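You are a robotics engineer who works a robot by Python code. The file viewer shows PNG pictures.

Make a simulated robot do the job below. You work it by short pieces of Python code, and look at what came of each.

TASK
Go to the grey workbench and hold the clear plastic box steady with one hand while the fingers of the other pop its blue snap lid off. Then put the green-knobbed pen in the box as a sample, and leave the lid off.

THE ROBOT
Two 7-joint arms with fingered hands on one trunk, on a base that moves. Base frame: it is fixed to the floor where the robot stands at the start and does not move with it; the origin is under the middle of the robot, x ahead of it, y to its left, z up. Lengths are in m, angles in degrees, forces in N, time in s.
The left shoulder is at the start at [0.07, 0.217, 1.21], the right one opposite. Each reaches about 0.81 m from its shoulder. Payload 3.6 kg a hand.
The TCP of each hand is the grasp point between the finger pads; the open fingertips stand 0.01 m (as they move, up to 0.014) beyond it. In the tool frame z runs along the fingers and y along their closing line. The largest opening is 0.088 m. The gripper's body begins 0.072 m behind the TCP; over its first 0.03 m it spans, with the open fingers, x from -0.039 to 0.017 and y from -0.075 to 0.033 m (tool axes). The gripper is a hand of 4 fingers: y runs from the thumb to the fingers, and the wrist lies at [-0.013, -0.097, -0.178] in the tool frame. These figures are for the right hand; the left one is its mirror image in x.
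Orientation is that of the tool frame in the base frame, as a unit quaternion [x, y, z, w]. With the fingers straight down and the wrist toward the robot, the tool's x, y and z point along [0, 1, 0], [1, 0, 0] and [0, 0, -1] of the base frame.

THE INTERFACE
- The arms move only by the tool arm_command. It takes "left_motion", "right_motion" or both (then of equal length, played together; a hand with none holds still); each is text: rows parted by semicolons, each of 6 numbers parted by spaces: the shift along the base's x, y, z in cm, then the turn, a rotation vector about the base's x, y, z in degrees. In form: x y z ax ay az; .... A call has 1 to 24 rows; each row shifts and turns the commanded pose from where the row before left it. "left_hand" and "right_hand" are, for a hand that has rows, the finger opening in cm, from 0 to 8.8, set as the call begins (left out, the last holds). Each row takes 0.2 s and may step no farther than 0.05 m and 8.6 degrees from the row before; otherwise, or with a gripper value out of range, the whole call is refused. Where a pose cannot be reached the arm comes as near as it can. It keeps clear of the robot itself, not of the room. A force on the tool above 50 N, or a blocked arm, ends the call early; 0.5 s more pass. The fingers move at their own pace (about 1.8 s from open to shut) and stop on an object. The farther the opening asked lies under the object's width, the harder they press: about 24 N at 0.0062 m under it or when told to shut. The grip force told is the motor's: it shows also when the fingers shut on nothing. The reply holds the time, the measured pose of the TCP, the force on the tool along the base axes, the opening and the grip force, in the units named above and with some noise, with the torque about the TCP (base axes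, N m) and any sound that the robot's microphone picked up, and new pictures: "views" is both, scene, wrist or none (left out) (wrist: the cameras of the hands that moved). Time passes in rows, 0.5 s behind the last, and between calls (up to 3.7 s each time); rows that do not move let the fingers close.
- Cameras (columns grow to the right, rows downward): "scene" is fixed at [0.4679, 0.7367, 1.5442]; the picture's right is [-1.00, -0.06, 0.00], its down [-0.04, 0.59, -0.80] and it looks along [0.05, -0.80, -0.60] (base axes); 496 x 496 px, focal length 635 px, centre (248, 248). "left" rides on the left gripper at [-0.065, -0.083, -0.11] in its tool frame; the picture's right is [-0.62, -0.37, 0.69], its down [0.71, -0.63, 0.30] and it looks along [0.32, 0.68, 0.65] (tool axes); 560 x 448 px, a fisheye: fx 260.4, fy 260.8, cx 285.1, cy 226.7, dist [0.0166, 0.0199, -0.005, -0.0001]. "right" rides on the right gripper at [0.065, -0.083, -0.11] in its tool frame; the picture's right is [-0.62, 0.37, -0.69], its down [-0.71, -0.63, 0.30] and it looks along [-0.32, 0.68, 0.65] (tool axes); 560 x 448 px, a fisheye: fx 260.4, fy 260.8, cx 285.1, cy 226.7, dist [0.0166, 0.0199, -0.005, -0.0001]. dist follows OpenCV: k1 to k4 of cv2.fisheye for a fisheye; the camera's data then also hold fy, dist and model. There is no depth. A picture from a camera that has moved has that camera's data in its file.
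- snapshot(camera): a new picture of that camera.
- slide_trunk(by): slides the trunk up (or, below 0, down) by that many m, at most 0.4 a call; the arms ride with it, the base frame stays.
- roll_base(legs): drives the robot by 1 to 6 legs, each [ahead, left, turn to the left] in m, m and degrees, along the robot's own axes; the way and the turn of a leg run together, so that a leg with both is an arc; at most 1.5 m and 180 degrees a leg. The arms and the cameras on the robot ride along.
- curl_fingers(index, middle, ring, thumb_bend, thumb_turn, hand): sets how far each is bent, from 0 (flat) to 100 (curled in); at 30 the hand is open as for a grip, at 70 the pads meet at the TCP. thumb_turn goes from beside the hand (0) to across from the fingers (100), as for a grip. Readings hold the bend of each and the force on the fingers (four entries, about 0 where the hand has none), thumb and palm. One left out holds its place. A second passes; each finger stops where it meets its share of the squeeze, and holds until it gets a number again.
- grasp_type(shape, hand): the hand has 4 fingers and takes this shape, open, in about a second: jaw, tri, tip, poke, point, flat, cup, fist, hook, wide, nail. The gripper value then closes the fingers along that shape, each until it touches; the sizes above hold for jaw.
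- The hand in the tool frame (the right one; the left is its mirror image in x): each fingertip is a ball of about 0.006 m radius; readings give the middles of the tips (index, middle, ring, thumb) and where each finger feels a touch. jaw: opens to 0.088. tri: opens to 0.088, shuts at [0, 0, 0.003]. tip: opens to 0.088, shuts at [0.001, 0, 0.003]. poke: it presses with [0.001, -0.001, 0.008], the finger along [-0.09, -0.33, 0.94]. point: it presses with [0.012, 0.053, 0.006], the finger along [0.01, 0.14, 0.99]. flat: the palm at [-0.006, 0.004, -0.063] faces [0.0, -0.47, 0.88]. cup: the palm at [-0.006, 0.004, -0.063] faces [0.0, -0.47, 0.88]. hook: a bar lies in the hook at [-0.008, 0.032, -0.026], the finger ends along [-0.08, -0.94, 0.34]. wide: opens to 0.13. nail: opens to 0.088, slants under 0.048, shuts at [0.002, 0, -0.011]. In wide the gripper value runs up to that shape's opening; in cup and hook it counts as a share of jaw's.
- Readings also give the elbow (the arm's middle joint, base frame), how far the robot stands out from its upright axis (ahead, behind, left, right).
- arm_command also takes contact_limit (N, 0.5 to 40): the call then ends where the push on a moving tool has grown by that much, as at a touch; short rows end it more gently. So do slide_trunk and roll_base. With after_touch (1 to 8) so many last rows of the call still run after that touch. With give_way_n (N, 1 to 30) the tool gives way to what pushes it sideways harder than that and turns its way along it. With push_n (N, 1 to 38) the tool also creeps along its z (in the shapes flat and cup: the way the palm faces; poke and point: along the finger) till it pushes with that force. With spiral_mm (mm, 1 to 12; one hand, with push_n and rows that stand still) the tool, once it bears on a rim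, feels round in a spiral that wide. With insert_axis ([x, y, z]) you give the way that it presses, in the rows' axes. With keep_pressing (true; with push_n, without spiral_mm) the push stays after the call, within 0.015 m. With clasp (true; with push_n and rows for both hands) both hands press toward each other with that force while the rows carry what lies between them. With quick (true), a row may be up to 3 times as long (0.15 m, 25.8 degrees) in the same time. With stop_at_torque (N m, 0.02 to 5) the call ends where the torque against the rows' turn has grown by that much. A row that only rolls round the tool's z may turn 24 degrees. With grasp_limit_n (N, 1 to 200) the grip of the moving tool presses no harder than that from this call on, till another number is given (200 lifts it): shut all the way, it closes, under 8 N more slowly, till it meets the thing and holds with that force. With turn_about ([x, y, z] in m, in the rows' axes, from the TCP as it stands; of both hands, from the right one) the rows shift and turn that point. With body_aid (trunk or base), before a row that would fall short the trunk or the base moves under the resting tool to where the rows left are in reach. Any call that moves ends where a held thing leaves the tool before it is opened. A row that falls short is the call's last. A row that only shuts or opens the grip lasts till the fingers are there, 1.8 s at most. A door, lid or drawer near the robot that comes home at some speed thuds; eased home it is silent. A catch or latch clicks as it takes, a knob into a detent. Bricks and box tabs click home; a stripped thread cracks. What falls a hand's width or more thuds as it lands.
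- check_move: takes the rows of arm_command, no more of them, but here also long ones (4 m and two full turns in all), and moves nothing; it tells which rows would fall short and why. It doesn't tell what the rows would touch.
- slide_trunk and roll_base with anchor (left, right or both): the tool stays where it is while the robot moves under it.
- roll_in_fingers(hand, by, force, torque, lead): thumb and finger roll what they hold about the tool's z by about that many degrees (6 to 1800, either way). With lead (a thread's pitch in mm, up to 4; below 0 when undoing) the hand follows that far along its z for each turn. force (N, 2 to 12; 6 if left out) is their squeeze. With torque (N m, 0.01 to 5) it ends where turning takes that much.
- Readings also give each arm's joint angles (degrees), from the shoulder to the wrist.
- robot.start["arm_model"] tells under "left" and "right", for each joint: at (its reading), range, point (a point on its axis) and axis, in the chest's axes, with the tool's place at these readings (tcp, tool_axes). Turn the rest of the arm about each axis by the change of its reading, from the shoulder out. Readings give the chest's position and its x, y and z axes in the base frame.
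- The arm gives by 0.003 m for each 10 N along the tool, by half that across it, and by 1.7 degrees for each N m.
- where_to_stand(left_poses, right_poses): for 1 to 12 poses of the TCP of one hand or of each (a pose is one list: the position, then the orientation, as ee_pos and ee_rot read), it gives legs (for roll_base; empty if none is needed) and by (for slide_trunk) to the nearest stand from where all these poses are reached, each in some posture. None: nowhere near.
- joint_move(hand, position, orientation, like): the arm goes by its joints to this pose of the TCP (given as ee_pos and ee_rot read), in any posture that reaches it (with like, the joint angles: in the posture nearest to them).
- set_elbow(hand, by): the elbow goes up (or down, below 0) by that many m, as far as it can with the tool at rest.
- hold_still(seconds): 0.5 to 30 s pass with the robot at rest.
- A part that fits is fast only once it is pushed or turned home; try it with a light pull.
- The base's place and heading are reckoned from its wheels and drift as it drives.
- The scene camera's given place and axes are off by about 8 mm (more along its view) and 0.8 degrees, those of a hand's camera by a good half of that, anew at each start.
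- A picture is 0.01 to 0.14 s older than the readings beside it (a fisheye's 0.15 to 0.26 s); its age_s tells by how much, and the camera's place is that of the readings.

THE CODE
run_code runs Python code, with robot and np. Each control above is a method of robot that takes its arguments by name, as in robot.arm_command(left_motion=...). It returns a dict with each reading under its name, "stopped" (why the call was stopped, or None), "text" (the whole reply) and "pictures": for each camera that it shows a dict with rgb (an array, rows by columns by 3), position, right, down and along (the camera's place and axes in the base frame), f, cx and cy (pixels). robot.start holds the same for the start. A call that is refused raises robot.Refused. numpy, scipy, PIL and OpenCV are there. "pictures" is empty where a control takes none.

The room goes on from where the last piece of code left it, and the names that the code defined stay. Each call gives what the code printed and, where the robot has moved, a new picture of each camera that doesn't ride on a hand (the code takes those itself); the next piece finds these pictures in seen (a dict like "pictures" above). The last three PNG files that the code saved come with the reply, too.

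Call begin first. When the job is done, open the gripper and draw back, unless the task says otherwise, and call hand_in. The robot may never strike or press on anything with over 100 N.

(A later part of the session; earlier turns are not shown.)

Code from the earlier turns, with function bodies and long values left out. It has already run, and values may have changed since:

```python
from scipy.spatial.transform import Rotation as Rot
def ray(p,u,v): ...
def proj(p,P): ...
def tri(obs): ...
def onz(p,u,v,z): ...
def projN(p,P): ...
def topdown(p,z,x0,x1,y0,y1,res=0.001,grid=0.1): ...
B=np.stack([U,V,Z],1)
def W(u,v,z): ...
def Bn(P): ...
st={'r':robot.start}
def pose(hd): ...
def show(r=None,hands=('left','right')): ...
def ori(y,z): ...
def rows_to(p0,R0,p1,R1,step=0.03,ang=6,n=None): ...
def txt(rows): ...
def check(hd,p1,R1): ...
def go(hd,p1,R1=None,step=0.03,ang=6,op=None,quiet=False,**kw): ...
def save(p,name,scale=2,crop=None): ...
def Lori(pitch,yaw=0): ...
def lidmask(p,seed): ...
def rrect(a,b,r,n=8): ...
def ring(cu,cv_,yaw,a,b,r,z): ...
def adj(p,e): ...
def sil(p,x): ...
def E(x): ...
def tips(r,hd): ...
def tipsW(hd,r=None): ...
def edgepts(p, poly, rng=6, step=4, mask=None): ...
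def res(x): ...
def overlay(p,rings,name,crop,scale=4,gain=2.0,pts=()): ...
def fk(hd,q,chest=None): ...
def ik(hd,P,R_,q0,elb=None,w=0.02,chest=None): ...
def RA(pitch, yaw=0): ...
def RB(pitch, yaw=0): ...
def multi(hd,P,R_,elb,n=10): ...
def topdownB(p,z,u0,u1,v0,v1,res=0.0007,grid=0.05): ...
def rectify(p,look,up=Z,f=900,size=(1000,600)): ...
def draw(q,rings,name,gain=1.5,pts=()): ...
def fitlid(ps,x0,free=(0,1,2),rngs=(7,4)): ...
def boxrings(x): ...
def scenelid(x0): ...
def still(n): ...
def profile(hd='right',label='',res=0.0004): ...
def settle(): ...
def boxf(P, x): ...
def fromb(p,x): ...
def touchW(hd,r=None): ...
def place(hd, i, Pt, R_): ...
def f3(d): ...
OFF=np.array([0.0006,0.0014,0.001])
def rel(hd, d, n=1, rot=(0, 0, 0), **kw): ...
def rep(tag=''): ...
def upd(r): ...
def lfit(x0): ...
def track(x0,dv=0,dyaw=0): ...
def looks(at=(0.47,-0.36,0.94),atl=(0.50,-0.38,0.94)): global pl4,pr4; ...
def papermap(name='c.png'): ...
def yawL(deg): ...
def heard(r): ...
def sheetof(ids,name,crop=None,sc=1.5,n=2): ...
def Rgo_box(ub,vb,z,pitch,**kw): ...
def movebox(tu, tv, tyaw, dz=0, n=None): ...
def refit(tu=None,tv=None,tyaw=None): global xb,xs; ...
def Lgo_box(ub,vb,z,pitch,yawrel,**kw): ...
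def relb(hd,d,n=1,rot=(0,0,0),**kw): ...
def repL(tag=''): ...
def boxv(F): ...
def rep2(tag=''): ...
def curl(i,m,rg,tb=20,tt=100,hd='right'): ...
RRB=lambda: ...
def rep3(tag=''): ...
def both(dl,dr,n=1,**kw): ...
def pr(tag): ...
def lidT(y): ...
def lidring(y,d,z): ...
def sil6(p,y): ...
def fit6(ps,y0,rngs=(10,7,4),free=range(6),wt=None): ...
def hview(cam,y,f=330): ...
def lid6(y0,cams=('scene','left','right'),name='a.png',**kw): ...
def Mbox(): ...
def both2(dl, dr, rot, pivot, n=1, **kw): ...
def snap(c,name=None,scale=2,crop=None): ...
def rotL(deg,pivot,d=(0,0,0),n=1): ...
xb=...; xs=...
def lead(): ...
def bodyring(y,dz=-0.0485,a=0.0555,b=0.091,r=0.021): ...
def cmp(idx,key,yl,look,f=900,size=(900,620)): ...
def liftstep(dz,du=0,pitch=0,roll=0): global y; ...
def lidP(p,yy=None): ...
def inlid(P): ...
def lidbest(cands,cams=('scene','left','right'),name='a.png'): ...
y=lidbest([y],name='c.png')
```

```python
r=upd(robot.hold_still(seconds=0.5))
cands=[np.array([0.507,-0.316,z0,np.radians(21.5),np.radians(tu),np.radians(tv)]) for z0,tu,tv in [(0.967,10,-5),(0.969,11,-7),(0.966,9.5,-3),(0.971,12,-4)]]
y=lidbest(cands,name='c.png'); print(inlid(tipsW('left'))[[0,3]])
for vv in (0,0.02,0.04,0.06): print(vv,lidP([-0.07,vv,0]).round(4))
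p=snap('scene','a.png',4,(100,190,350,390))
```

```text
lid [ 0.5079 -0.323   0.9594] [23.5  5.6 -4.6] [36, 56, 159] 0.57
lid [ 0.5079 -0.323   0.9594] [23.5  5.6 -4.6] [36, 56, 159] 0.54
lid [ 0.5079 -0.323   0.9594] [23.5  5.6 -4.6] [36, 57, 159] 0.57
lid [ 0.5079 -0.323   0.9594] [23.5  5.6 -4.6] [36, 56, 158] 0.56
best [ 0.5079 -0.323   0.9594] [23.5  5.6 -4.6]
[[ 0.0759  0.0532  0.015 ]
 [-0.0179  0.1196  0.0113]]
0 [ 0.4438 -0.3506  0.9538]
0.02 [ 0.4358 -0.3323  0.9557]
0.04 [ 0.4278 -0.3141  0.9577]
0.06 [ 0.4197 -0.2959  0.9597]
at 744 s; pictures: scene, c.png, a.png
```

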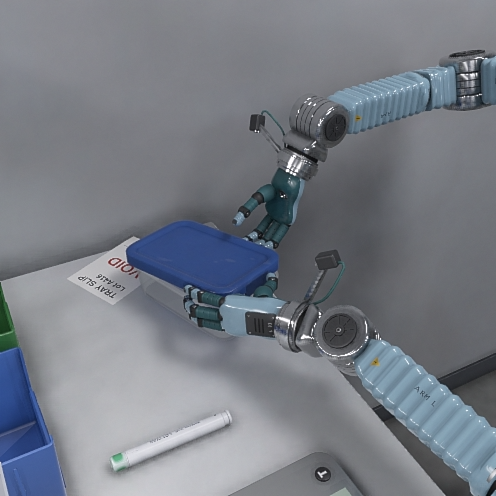

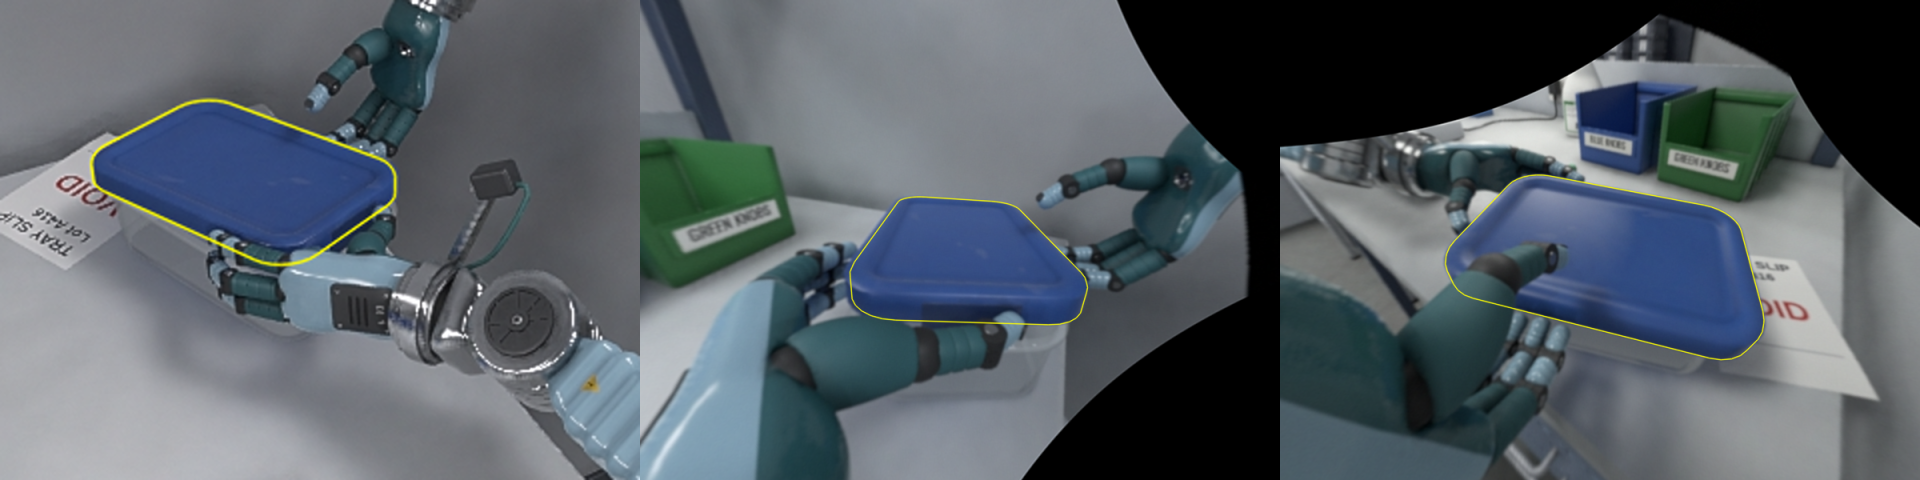

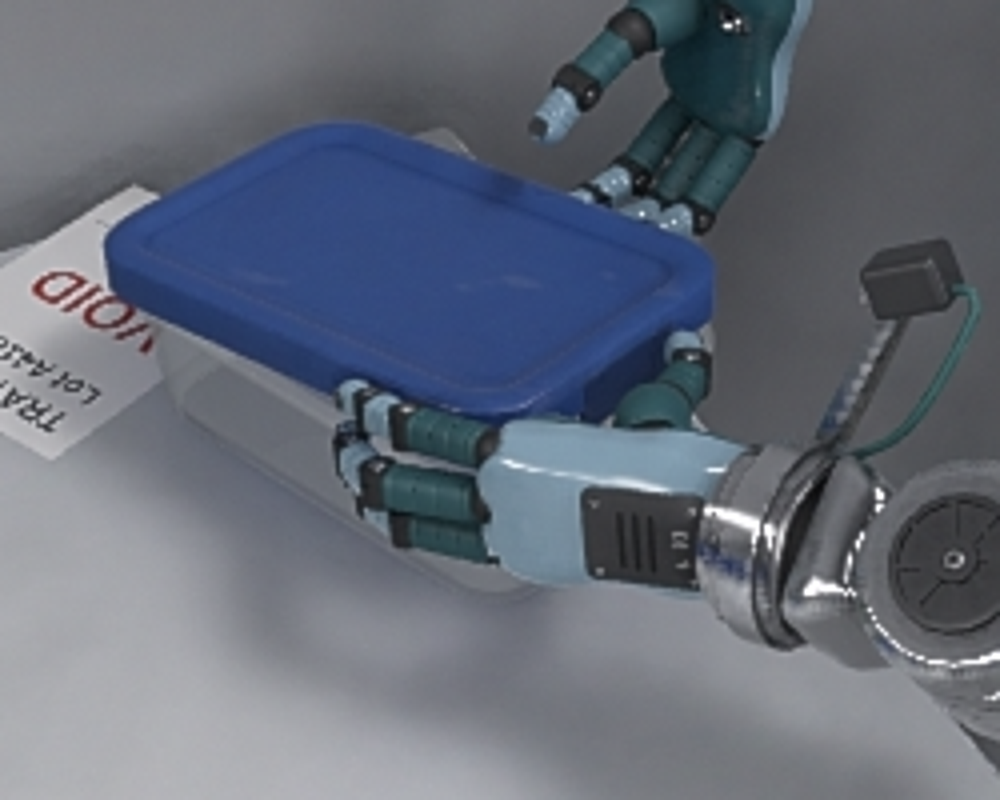

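```python
repL('L')
def Rlid(pitch,yaw,yy=None):
    c,R_=lidT(y if yy is None else yy); Bm=Rot.from_matrix(B)
    return Bm*R_*Bm.inv()*RB(pitch,yaw)
Rn=Rlid(11,-3)
print(inlid(tipsW('right')))
r=go('right',B@lidP([-0.092,0.025,0.0135]),Rn,step=0.005,ang=2.5,contact_limit=4,quiet=True); pr('a')
y=lid6(y,name=None); Rn=Rlid(11,-3)
r=go('right',B@lidP([-0.075,0.025,0.0135]),Rn,step=0.004,ang=2,contact_limit=4,quiet=True); pr('near')
y=lid6(y,name=None); print(inlid(tipsW('right')),inlid(Bn(pose('right')[0])))
for k in range(6):
    tp=inlid(Bn(pose('right')[0]))[0]
    if tp[0]>-0.0695 or sum(st['r']['right_finger forces'][:3])>0.35: break
    relb('right',[0.0015,0,0],1); print(st['r']['right_finger forces'],inlid(Bn(pose('right')[0])))
y=lid6(y,name=None); print(inlid(tipsW('right')),inlid(Bn(pose('right')[0]))); pr('at')
looks(at=(0.45,-0.31,0.955),atl=(0.46,-0.28,0.955))
```

```text
L L F [-0.3  1.5  0.2] ff [0.0, 0.0, 0.1, 0.0, 0.0, 0.1] open 0.1036 tips [[0.0657, 0.0447, 0.9856], [0.068, 0.0467, 0.9712], [0.0712, 0.052, 0.9595], [-0.0322, 0.1048, 0.981]] touch {} | R F [0.2 0.1 0.4]
[[-0.0799  0.0142  0.0068]
 [-0.0775  0.0273  0.0042]
 [-0.0773  0.0415  0.0045]
 [-0.0624  0.0212  0.0522]]
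a R F [-0.4 -0.1  0. ] ff [0.1, 0.0, 0.0, 0.0, 0.0, 0.1] bend [54.0, 54.0, 54.0] tips [[-0.0986, 0.0038, 0.9439], [-0.0984, 0.0174, 0.9444], [-0.1013, 0.031, 0.9473]] touch {} 
     L F [-0.   1.6 -0.1] ff [0.1, 0.0, 0.1, 0.1, 0.1, 0.0] tips [[0.0655, 0.0447, 0.9856], [-0.0325, 0.1047, 0.981]] touch {}
lid [ 0.507  -0.3204  0.9615] [24.   6.4 -6.3] [40, 75, 101] 0.89
near R F [ 0.1 -0.2  0.3] ff [0.0, 0.0, 0.0, 0.0, 0.0, 0.0] bend [54.0, 54.0, 54.0] tips [[-0.0809, 0.0066, 0.9471], [-0.0808, 0.0201, 0.9477], [-0.0838, 0.0337, 0.9505]] touch {} 
     L F [ 0.5  1.  -0.4] ff [0.1, 0.0, 0.1, 0.0, 0.0, 0.1] tips [[0.0656, 0.0447, 0.9856], [-0.0324, 0.1048, 0.981]] touch {}
lid [ 0.5103 -0.3215  0.9607] [23.6  5.7 -3.9] [37, 85, 93] 0.8
[[-0.0783  0.0221 -0.0104]
 [-0.0772  0.0355 -0.0113]
 [-0.079   0.0495 -0.0098]
 [-0.0717  0.0257  0.0381]] [[-0.0775  0.0266  0.0132]]
[0.0, 0.0, 0.1, 0.0, 0.1, 0.0] [[-0.0769  0.0278  0.0127]]
[0.1, 0.0, 0.0, 0.0, 0.0, 0.0] [[-0.0745  0.0278  0.0133]]
[0.1, 0.0, 0.1, 0.0, 0.1, 0.0] [[-0.0728  0.027   0.0118]]
[0.0, 0.1, 0.1, 0.1, 0.1, 0.0] [[-0.0721  0.0266  0.0126]]
[0.0, 0.0, 0.0, 0.0, 0.1, 0.0] [[-0.0716  0.0275  0.014 ]]
[0.1, 0.1, 0.0, 0.1, 0.0, 0.0] [[-0.07    0.0281  0.0125]]
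lid [ 0.5088 -0.3206  0.9607] [23.5  5.9 -4.7] [38, 94, 114] 0.53
[[-0.07    0.0219 -0.0101]
 [-0.069   0.0354 -0.0111]
 [-0.0708  0.0494 -0.0095]
 [-0.0626  0.0257  0.0383]] [[-0.0688  0.0265  0.0135]]
at R F [-0.1  0.  -0.4] ff [0.1, 0.1, 0.0, 0.1, 0.0, 0.0] bend [54.0, 54.0, 54.0] tips [[-0.0736, 0.0087, 0.9471], [-0.0735, 0.0222, 0.9477], [-0.0764, 0.0358, 0.9505]] touch {} 
     L F [-0.3  0.   1.1] ff [0.0, 0.0, 0.0, 0.0, 0.1, 0.0] tips [[0.0656, 0.0447, 0.9856], [-0.0324, 0.1048, 0.981]] touch {}
at 750 s; pictures: scene, b.png, a.png
```

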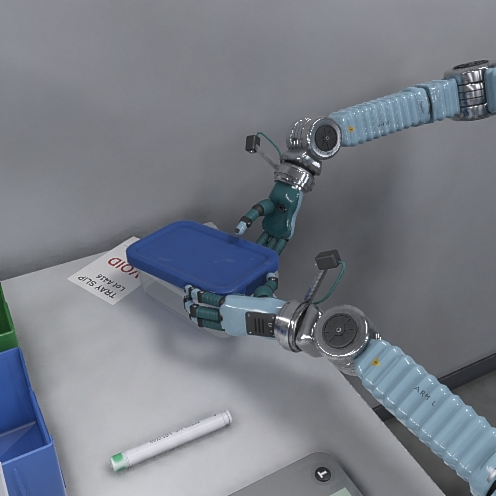

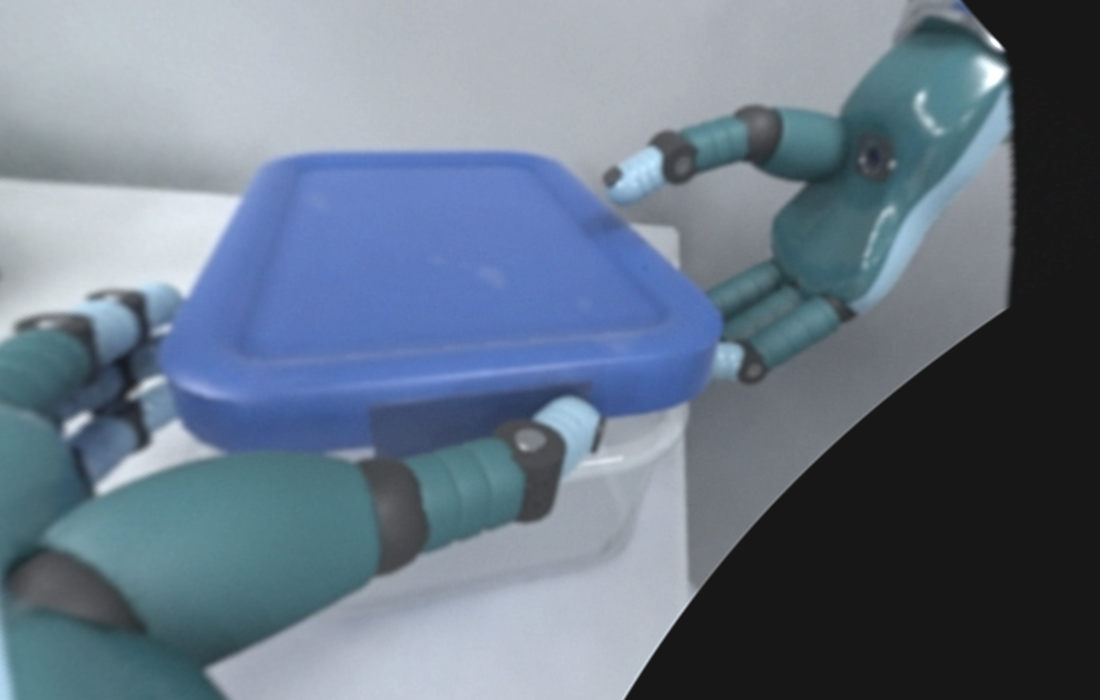

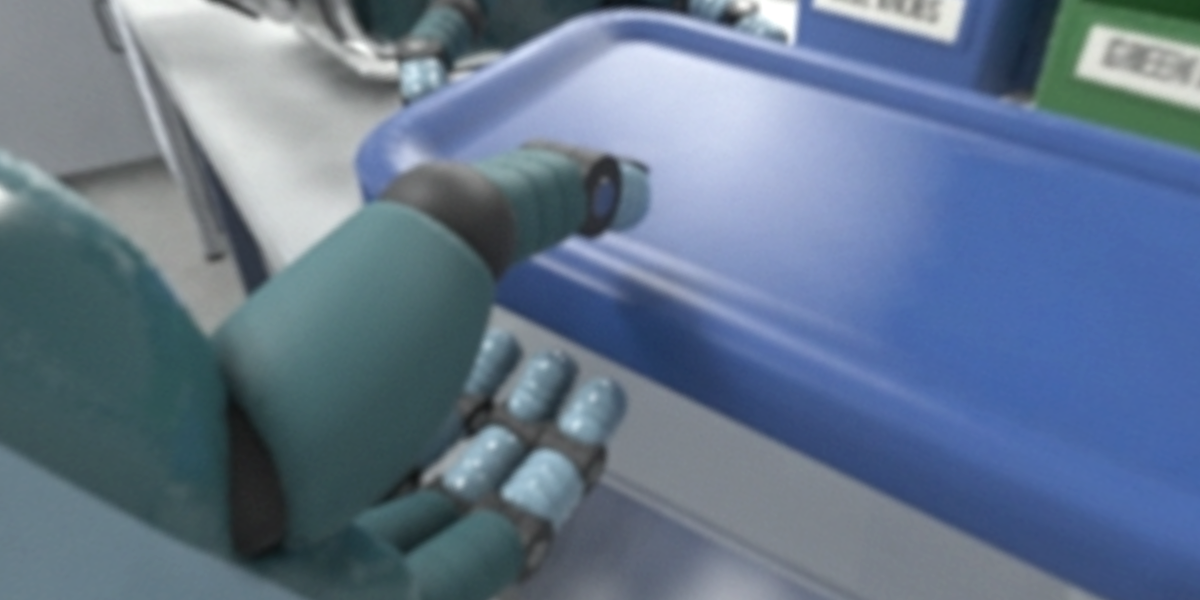

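```python
relb('right',[0,0,0.0025],1)
r=upd(robot.arm_command(right_motion=still(8),right_hand=0,grasp_limit_n=16)); pr('pinched'); print(r['right_opening'],r['right_grip_force'])
y=lidbest([y,y+np.array([0,0,0.003,0,0,0.03])],name='c.png'); print(inlid(tipsW('right')),{k:inlid(v) for k,v in touchW('right').items()})
looks(at=(0.45,-0.31,0.955),atl=(0.46,-0.28,0.955))
```

```text
pinched R F [ 0.8 -0.1  0.6] ff [7.6, 2.3, 2.6, 0.1, 13.0, 0.1] bend [62.0, 59.0, 60.0] tips [[-0.0724, 0.0073, 0.9562], [-0.0735, 0.0212, 0.9537], [-0.0756, 0.0351, 0.9578]] touch {0: [-0.0723, 0.0065, 0.9597], 1: [-0.0667, 0.025, 0.9564], 2: [-0.0764, 0.0351, 0.9619], 3: [-0.0712, 0.0102, 0.977]} 
     L F [ 0.3 -0.4  0.5] ff [0.1, 0.0, 0.1, 0.1, 0.0, 0.1] tips [[0.0655, 0.0448, 0.9856], [-0.0324, 0.1049, 0.981]] touch {}
0.0186 16.0
lid [ 0.5108 -0.3215  0.9613] [23.3  5.5 -7.1] [40, 70, 119] 0.59
lid [ 0.5108 -0.3215  0.9614] [23.4  5.5 -7.3] [40, 71, 119] 0.59
best [ 0.5108 -0.3215  0.9613] [23.3  5.5 -7.1]
[[-0.0698  0.023   0.0013]
 [-0.0703  0.0365 -0.0025]
 [-0.071   0.051   0.0004]
 [-0.0655  0.0277  0.0249]] {0: array([[-0.0692,  0.0224,  0.0049]]), 1: array([[-0.063 ,  0.0401, -0.001 ]]), 2: array([[-0.0712,  0.0513,  0.0045]]), 3: array([[-0.0657,  0.0277,  0.0214]])}
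at 754 s; pictures: scene, c.png, b.png, a.png
```

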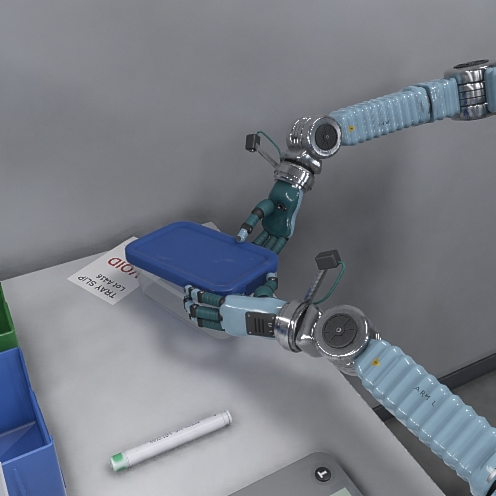

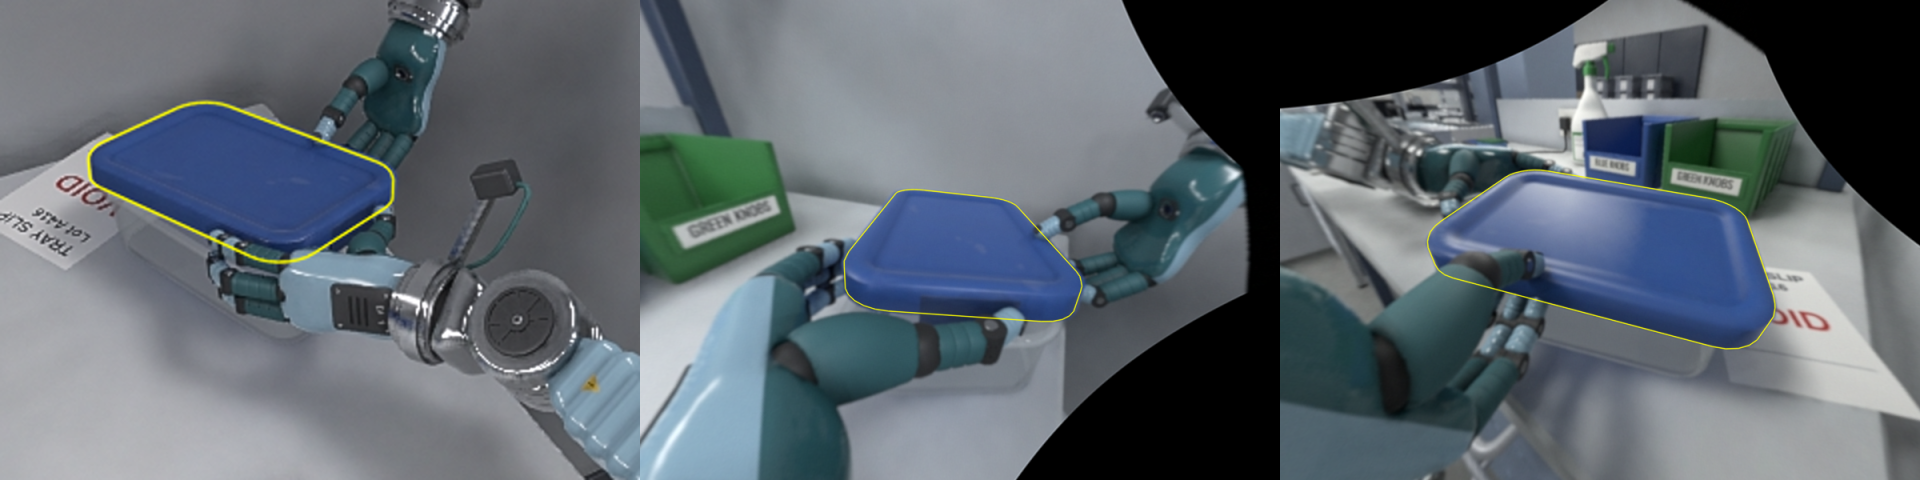

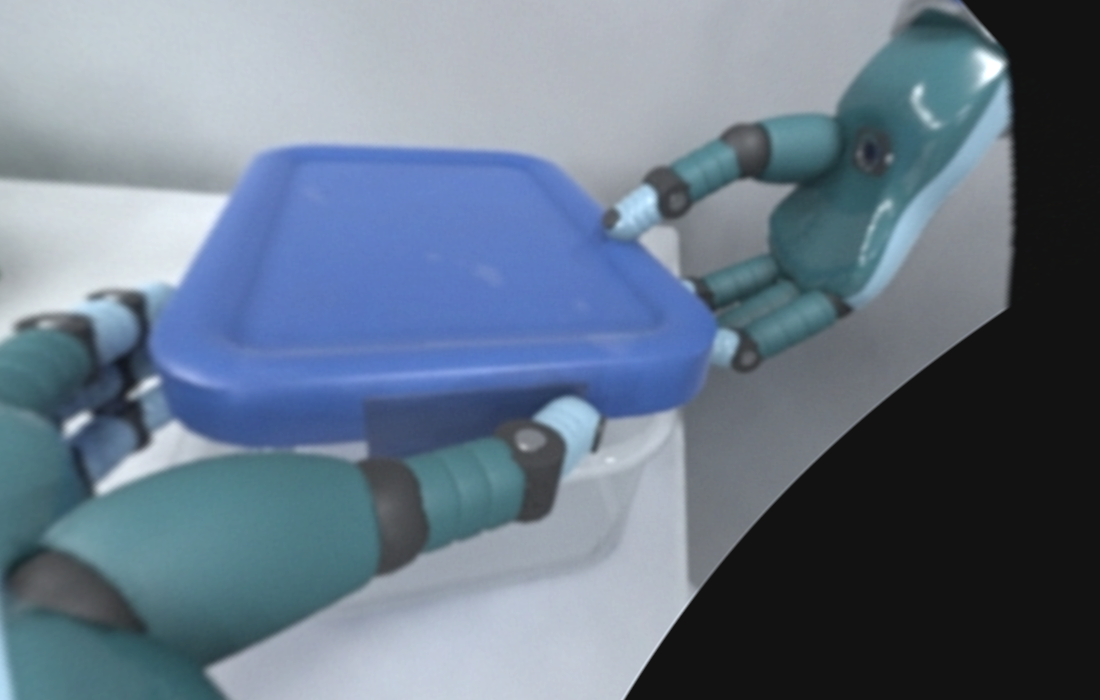

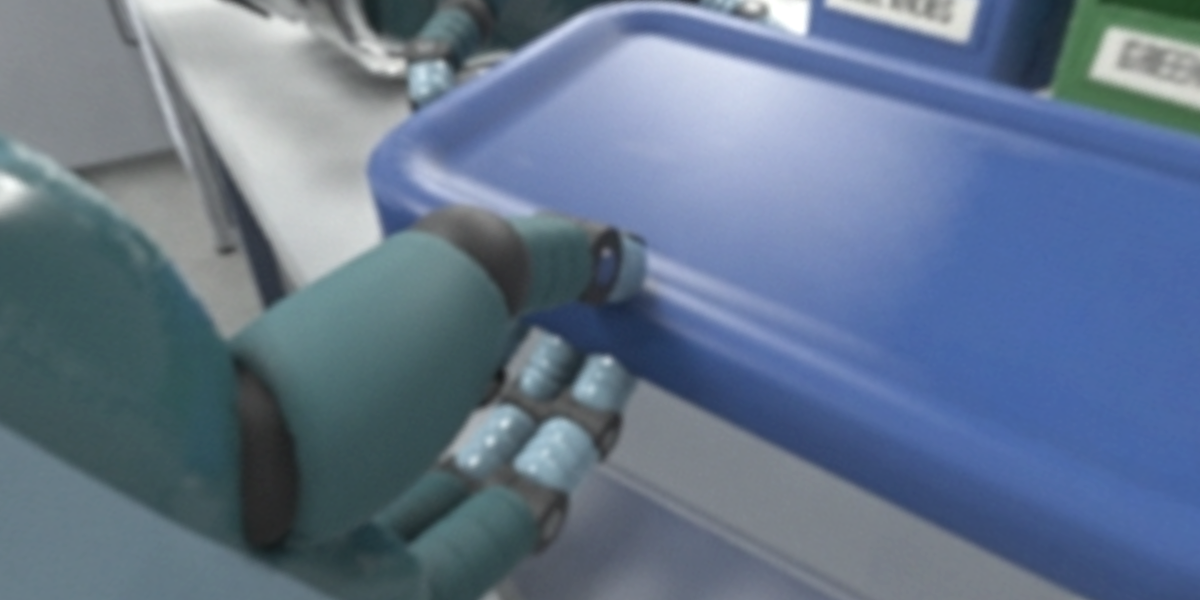

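```python
r=upd(robot.arm_command(right_motion=still(3),right_hand=2.8,grasp_limit_n=200)); pr('relaxed')
y=lid6(y+np.array([0,0,-0.001,0,0,0.04]),name=None); print(inlid(tipsW('right')))
for k in range(5):
    relb('right',[0,0,0.004],2,rot=(0,0.8,0)); r=st['r']; print(k,r['right_finger forces'],boxf(tipsW('right'),xb)[:3].round(4).tolist())
    if k>=1:
        y=lid6(y+np.array([0,0,0.002,0,0,0.025]),name=None,rngs=(12,8,4)); print(inlid(tipsW('right')))
y=lidbest([y],name='c.png'); print(inlid(tipsW('right')))
looks(at=(0.45,-0.31,0.965),atl=(0.46,-0.28,0.965))
```

```text
relaxed R F [ 0.1 -1.4 -1.4] ff [0.0, 0.0, 0.0, 0.0, 0.1, 0.1] bend [58.0, 58.0, 57.0] tips [[-0.0724, 0.0076, 0.9521], [-0.0719, 0.021, 0.952], [-0.0759, 0.0358, 0.9548]] touch {} 
     L F [-0.6 -0.   0. ] ff [0.0, 0.0, 0.0, 0.1, 0.1, 0.0] tips [[0.0657, 0.0446, 0.9855], [-0.0323, 0.1047, 0.9809]] touch {}
lid [ 0.5109 -0.3214  0.9599] [23.1  5.8 -4.8] [36, 86, 100] 0.73
[[-0.0702  0.0225 -0.0042]
 [-0.069   0.0356 -0.0057]
 [-0.0719  0.051  -0.0042]
 [-0.0627  0.0268  0.0349]]
0 [0.0, 1.0, 0.0, 0.0, 0.1, 0.1] [[-0.0729, 0.0068, 0.9571], [-0.0721, 0.0208, 0.957], [-0.0763, 0.035, 0.9599]]
1 [0.0, 0.9, 0.0, 0.0, 0.0, 0.0] [[-0.073, 0.0065, 0.9609], [-0.074, 0.0205, 0.9609], [-0.0765, 0.0346, 0.9637]]
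lid [ 0.511  -0.3204  0.9632] [24.   6.  -2.1] [36, 95, 113] 0.65
[[-0.0706  0.0221 -0.0019]
 [-0.0705  0.0361 -0.0035]
 [-0.0718  0.0506 -0.002 ]
 [-0.064   0.0263  0.0373]]
2 [0.0, 0.9, 0.0, 0.0, 0.0, 0.0] [[-0.0742, 0.0052, 0.9657], [-0.0747, 0.0189, 0.9657], [-0.0778, 0.0333, 0.9685]]
lid [ 0.5122 -0.3207  0.9647] [24.5  5.6 -0.6] [34, 93, 115] 0.84
[[-0.0726  0.0225 -0.0005]
 [-0.0719  0.0362 -0.0018]
 [-0.0737  0.051  -0.0004]
 [-0.0665  0.0265  0.0389]]
3 [0.0, 0.8, 0.1, 0.1, 0.0, 0.0] [[-0.0751, 0.0067, 0.9701], [-0.0755, 0.0205, 0.9702], [-0.0785, 0.0349, 0.973]]
lid [ 0.5105 -0.3209  0.9664] [24.8  5.9  2. ] [35, 88, 131] 0.58
[[-0.0716  0.0241 -0.0013]
 [-0.0707  0.0378 -0.0026]
 [-0.0725  0.0526 -0.0013]
 [-0.0667  0.0281  0.0382]]
4 [0.0, 0.2, 0.0, 0.0, 0.0, 0.0] [[-0.0743, 0.0063, 0.9721], [-0.0744, 0.0204, 0.9739], [-0.0781, 0.0347, 0.9758]]
lid [ 0.5115 -0.3199  0.9661] [25.5  3.2  7.3] [17, 60, 161] 0.92
[[-0.072   0.0239 -0.0045]
 [-0.0709  0.038  -0.0034]
 [-0.0732  0.0527 -0.0025]
 [-0.0708  0.0263  0.0361]]
lid [ 0.5113 -0.3198  0.9662] [25.6  3.2  7.4] [16, 54, 150] 0.9
best [ 0.5113 -0.3198  0.9662] [25.6  3.2  7.4]
[[-0.0718  0.0239 -0.0047]
 [-0.0706  0.038  -0.0035]
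 [-0.0729  0.0527 -0.0027]
 [-0.0706  0.0263  0.036 ]]
at 759 s; pictures: scene, c.png, b.png, a.png
```

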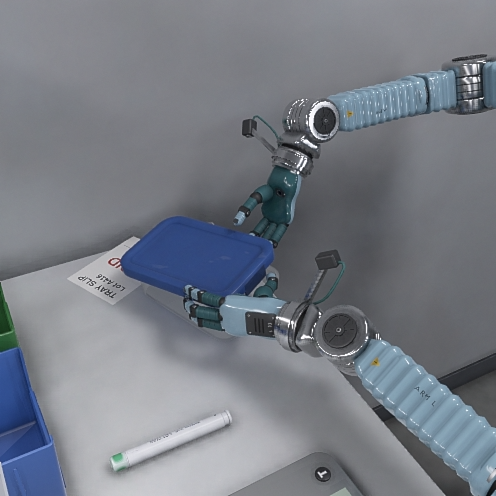

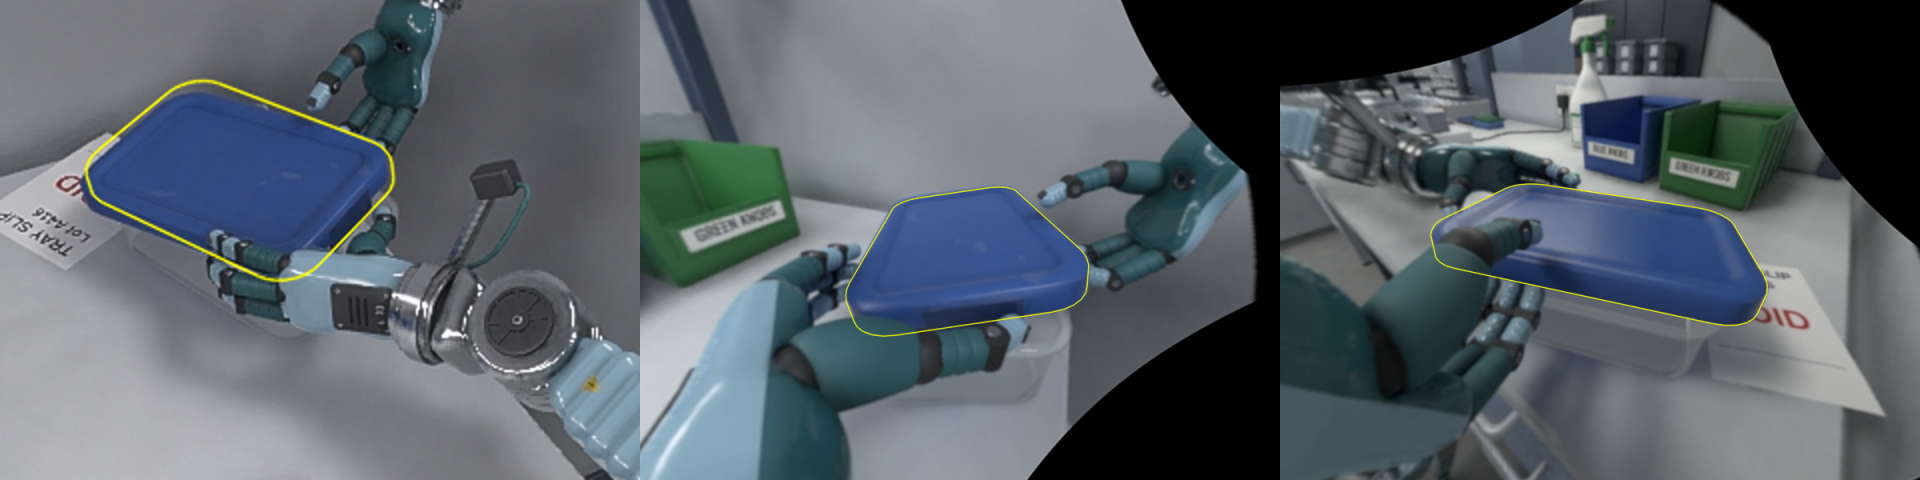

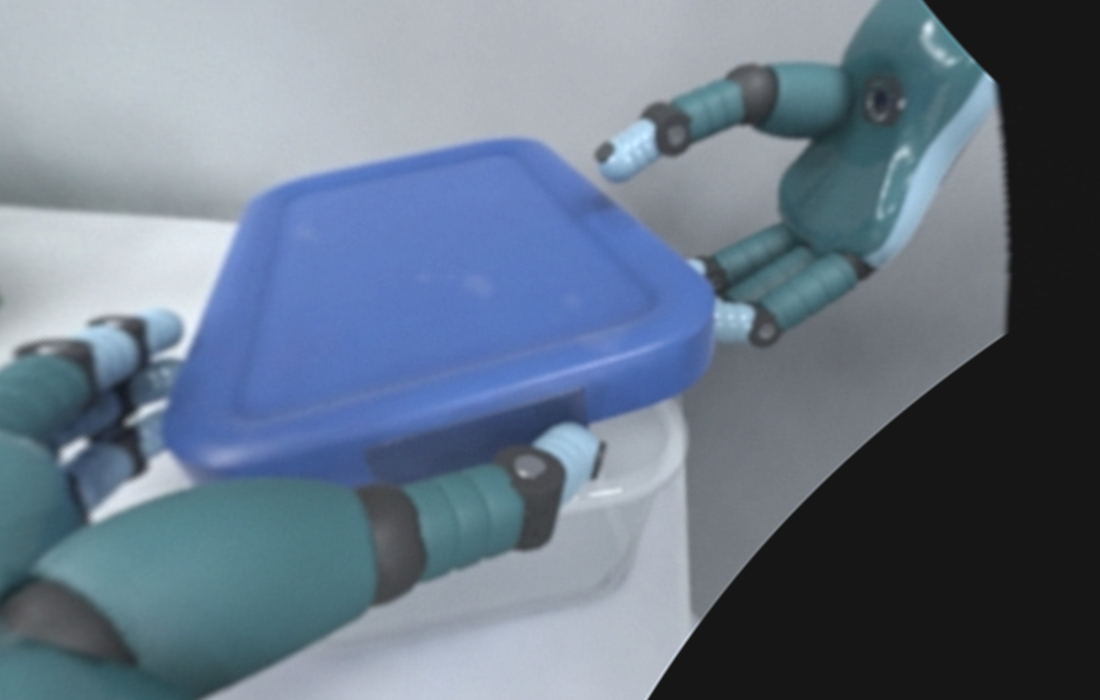

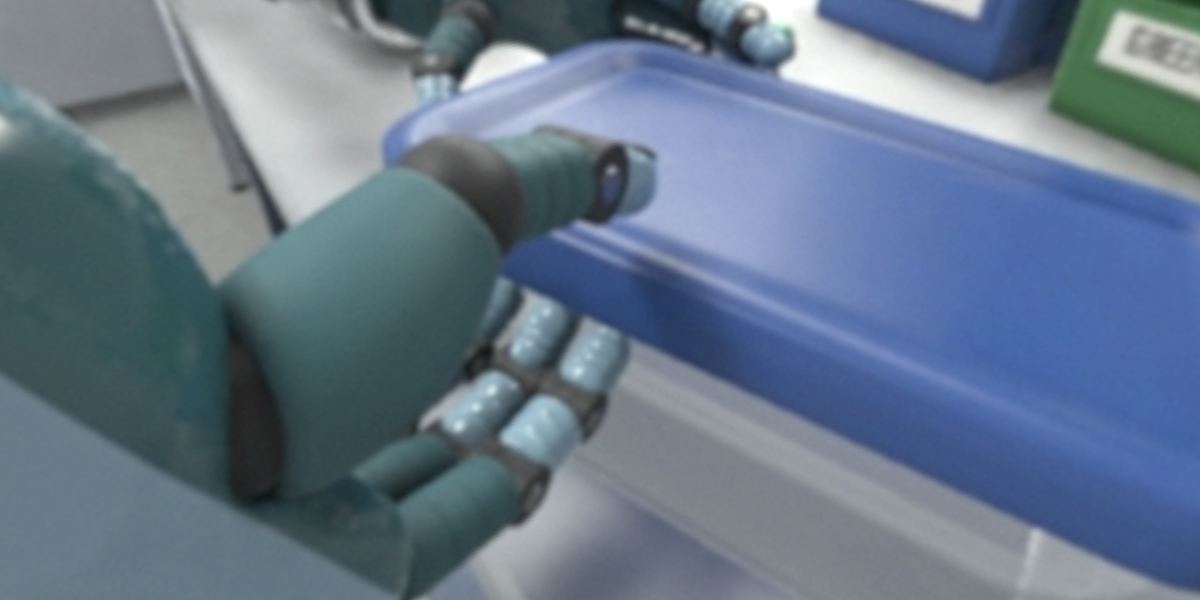

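```python
import inspect
pr('now')
```

```text
now R F [ 0.3  0.3 -0.5] ff [0.0, 0.2, 0.0, 0.0, 0.0, 0.0] bend [57.0, 58.0, 57.0] tips [[-0.0743, 0.0063, 0.9721], [-0.0744, 0.0204, 0.9739], [-0.0781, 0.0347, 0.9758]] touch {} 
     L F [ 0.5  0.4 -0.6] ff [0.1, 0.1, 0.0, 0.0, 0.0, 0.1] tips [[0.0657, 0.0448, 0.9854], [-0.0324, 0.1048, 0.9811]] touch {}
at 759 s; pictures: none, as the robot has not moved
```

```python
print(y[:3], np.degrees(y[3:]))
D=np.radians
y=lidbest([y.copy(), np.array([0.52,-0.32,0.968,D(25),0,0]), np.array([0.525,-0.315,0.968,D(25),0,D(3)]), np.array([0.515,-0.32,0.968,D(22),0,0])],name='c.png')
looks((0.47,-0.33,0.96),(0.52,-0.30,0.96))
```

```text
[ 0.5113 -0.3198  0.9662] [25.6184  3.2301  7.353 ]
lid [ 0.5114 -0.3198  0.9662] [25.6  3.2  7.4] [17, 57, 147] 0.9
lid [ 0.5114 -0.3199  0.9661] [25.6  3.2  7.3] [16, 58, 148] 0.9
lid [ 0.5113 -0.3198  0.9663] [25.6  3.2  7.4] [16, 58, 146] 0.88
lid [ 0.5114 -0.3198  0.9662] [25.5  3.2  7.4] [17, 55, 145] 0.87
best [ 0.5114 -0.3199  0.9661] [25.6  3.2  7.3]
at 759 s; pictures: c.png, b.png, a.png
```

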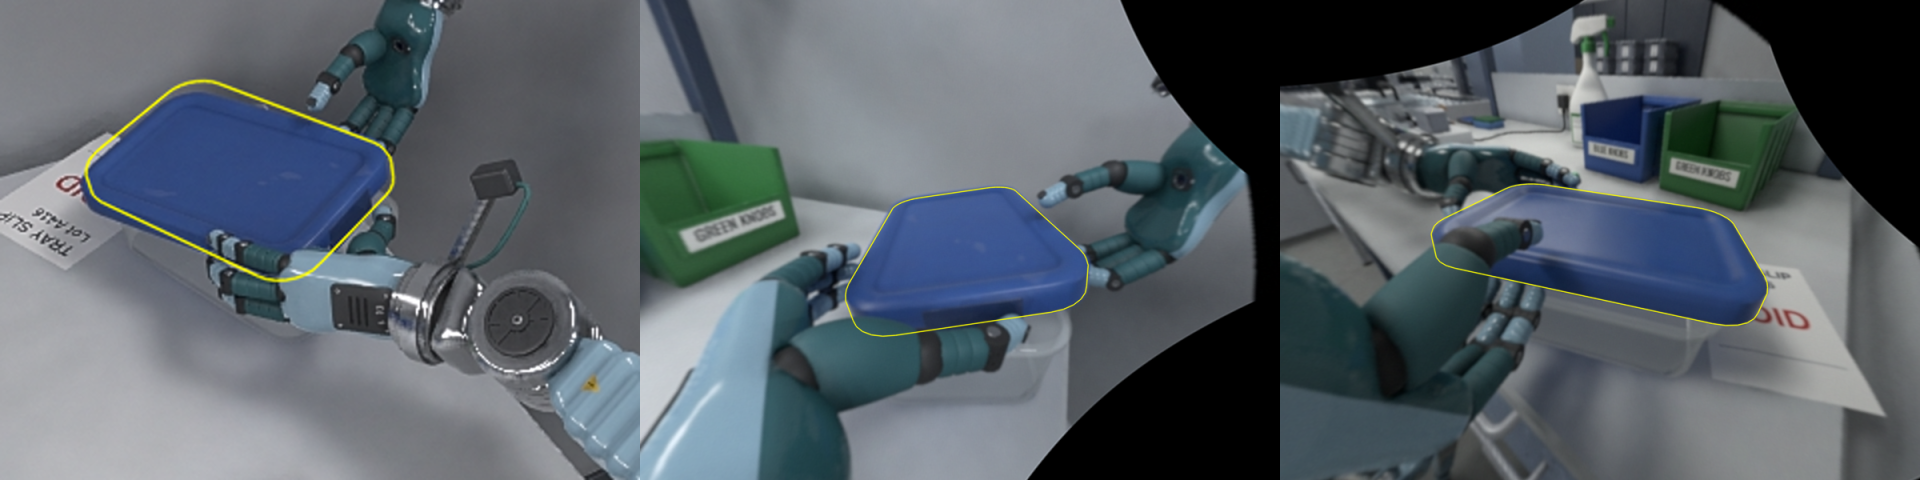

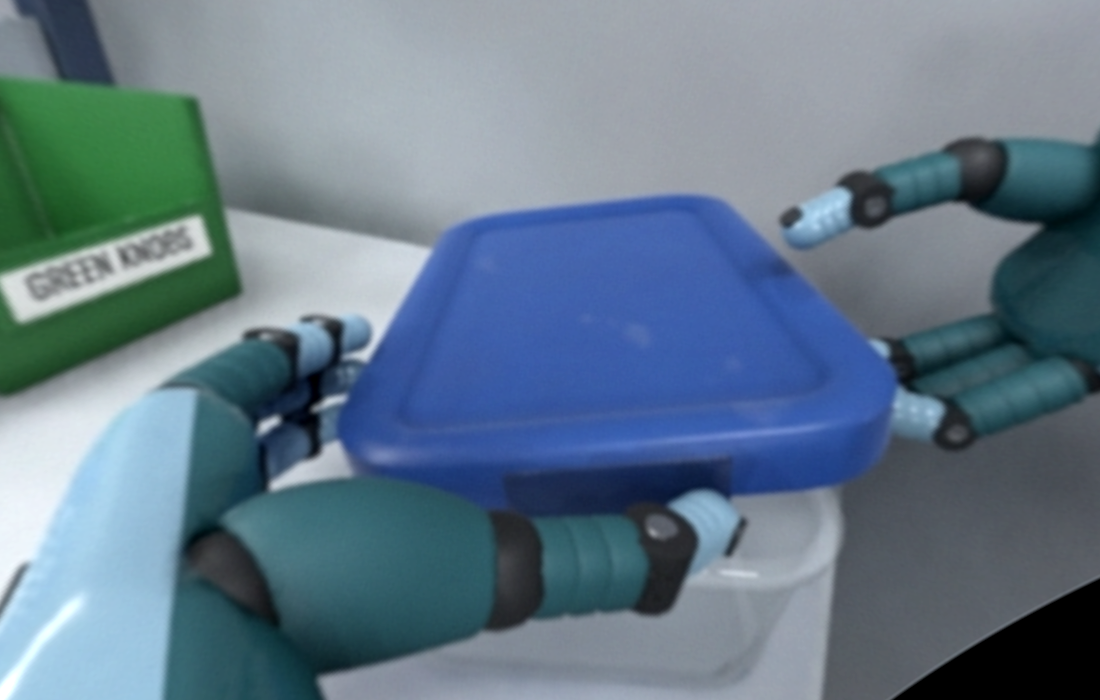

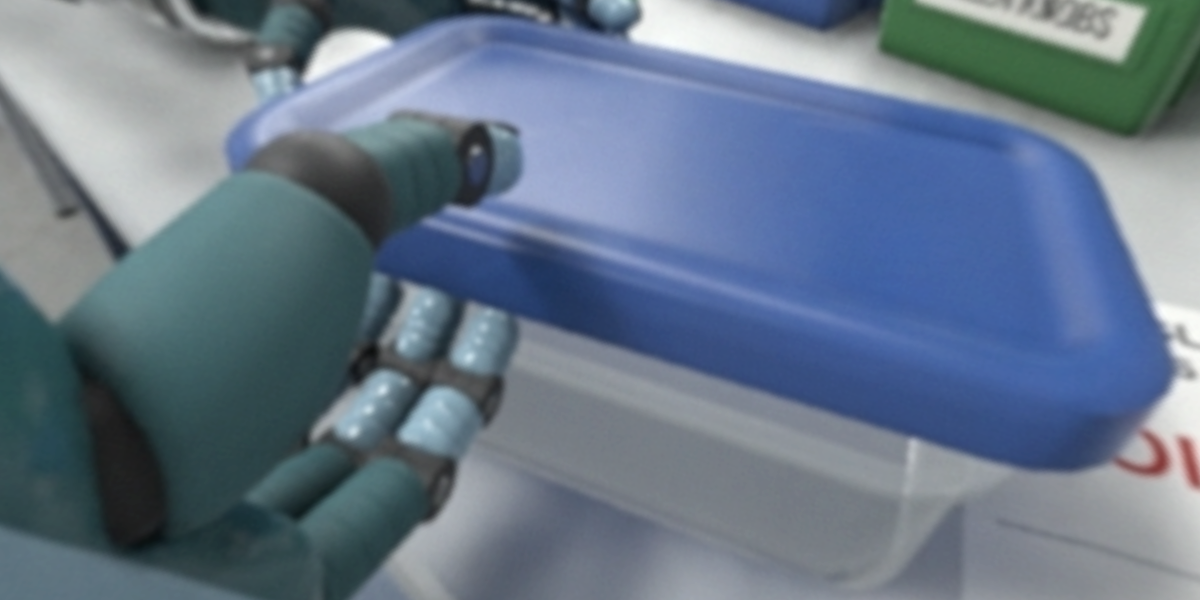

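```python
r=upd(robot.hold_still(seconds=0.5)); pr('still')
y=lidbest([y.copy(), np.array([0.52,-0.32,0.968,D(25),0,0]), np.array([0.525,-0.315,0.968,D(25),0,D(3)]), np.array([0.515,-0.32,0.968,D(22),0,0])],name='c.png')
looks((0.47,-0.33,0.96),(0.52,-0.30,0.96))
```

```text
still R F [-0.1  0.  -0.4] ff [0.0, 0.2, 0.1, 0.0, 0.0, 0.0] bend [57.0, 57.0, 57.0] tips [[-0.0743, 0.0063, 0.9719], [-0.0741, 0.0193, 0.9735], [-0.0781, 0.0347, 0.9756]] touch {} 
     L F [ 0.4  0.6 -0.1] ff [0.1, 0.1, 0.1, 0.0, 0.0, 0.1] tips [[0.0658, 0.0448, 0.9853], [-0.0323, 0.1047, 0.981]] touch {}
lid [ 0.515  -0.3207  0.9628] [28.   7.2  6.5] [40, 74, 140] 0.68
lid [ 0.5149 -0.3207  0.9628] [28.   7.2  6.5] [40, 72, 140] 0.67
lid [ 0.515  -0.3207  0.9628] [28.   7.2  6.5] [40, 73, 139] 0.68
lid [ 0.5149 -0.3207  0.9628] [28.   7.2  6.5] [40, 74, 140] 0.7
best [ 0.5149 -0.3207  0.9628] [28.   7.2  6.5]
at 760 s; pictures: scene, c.png, b.png, a.png
```

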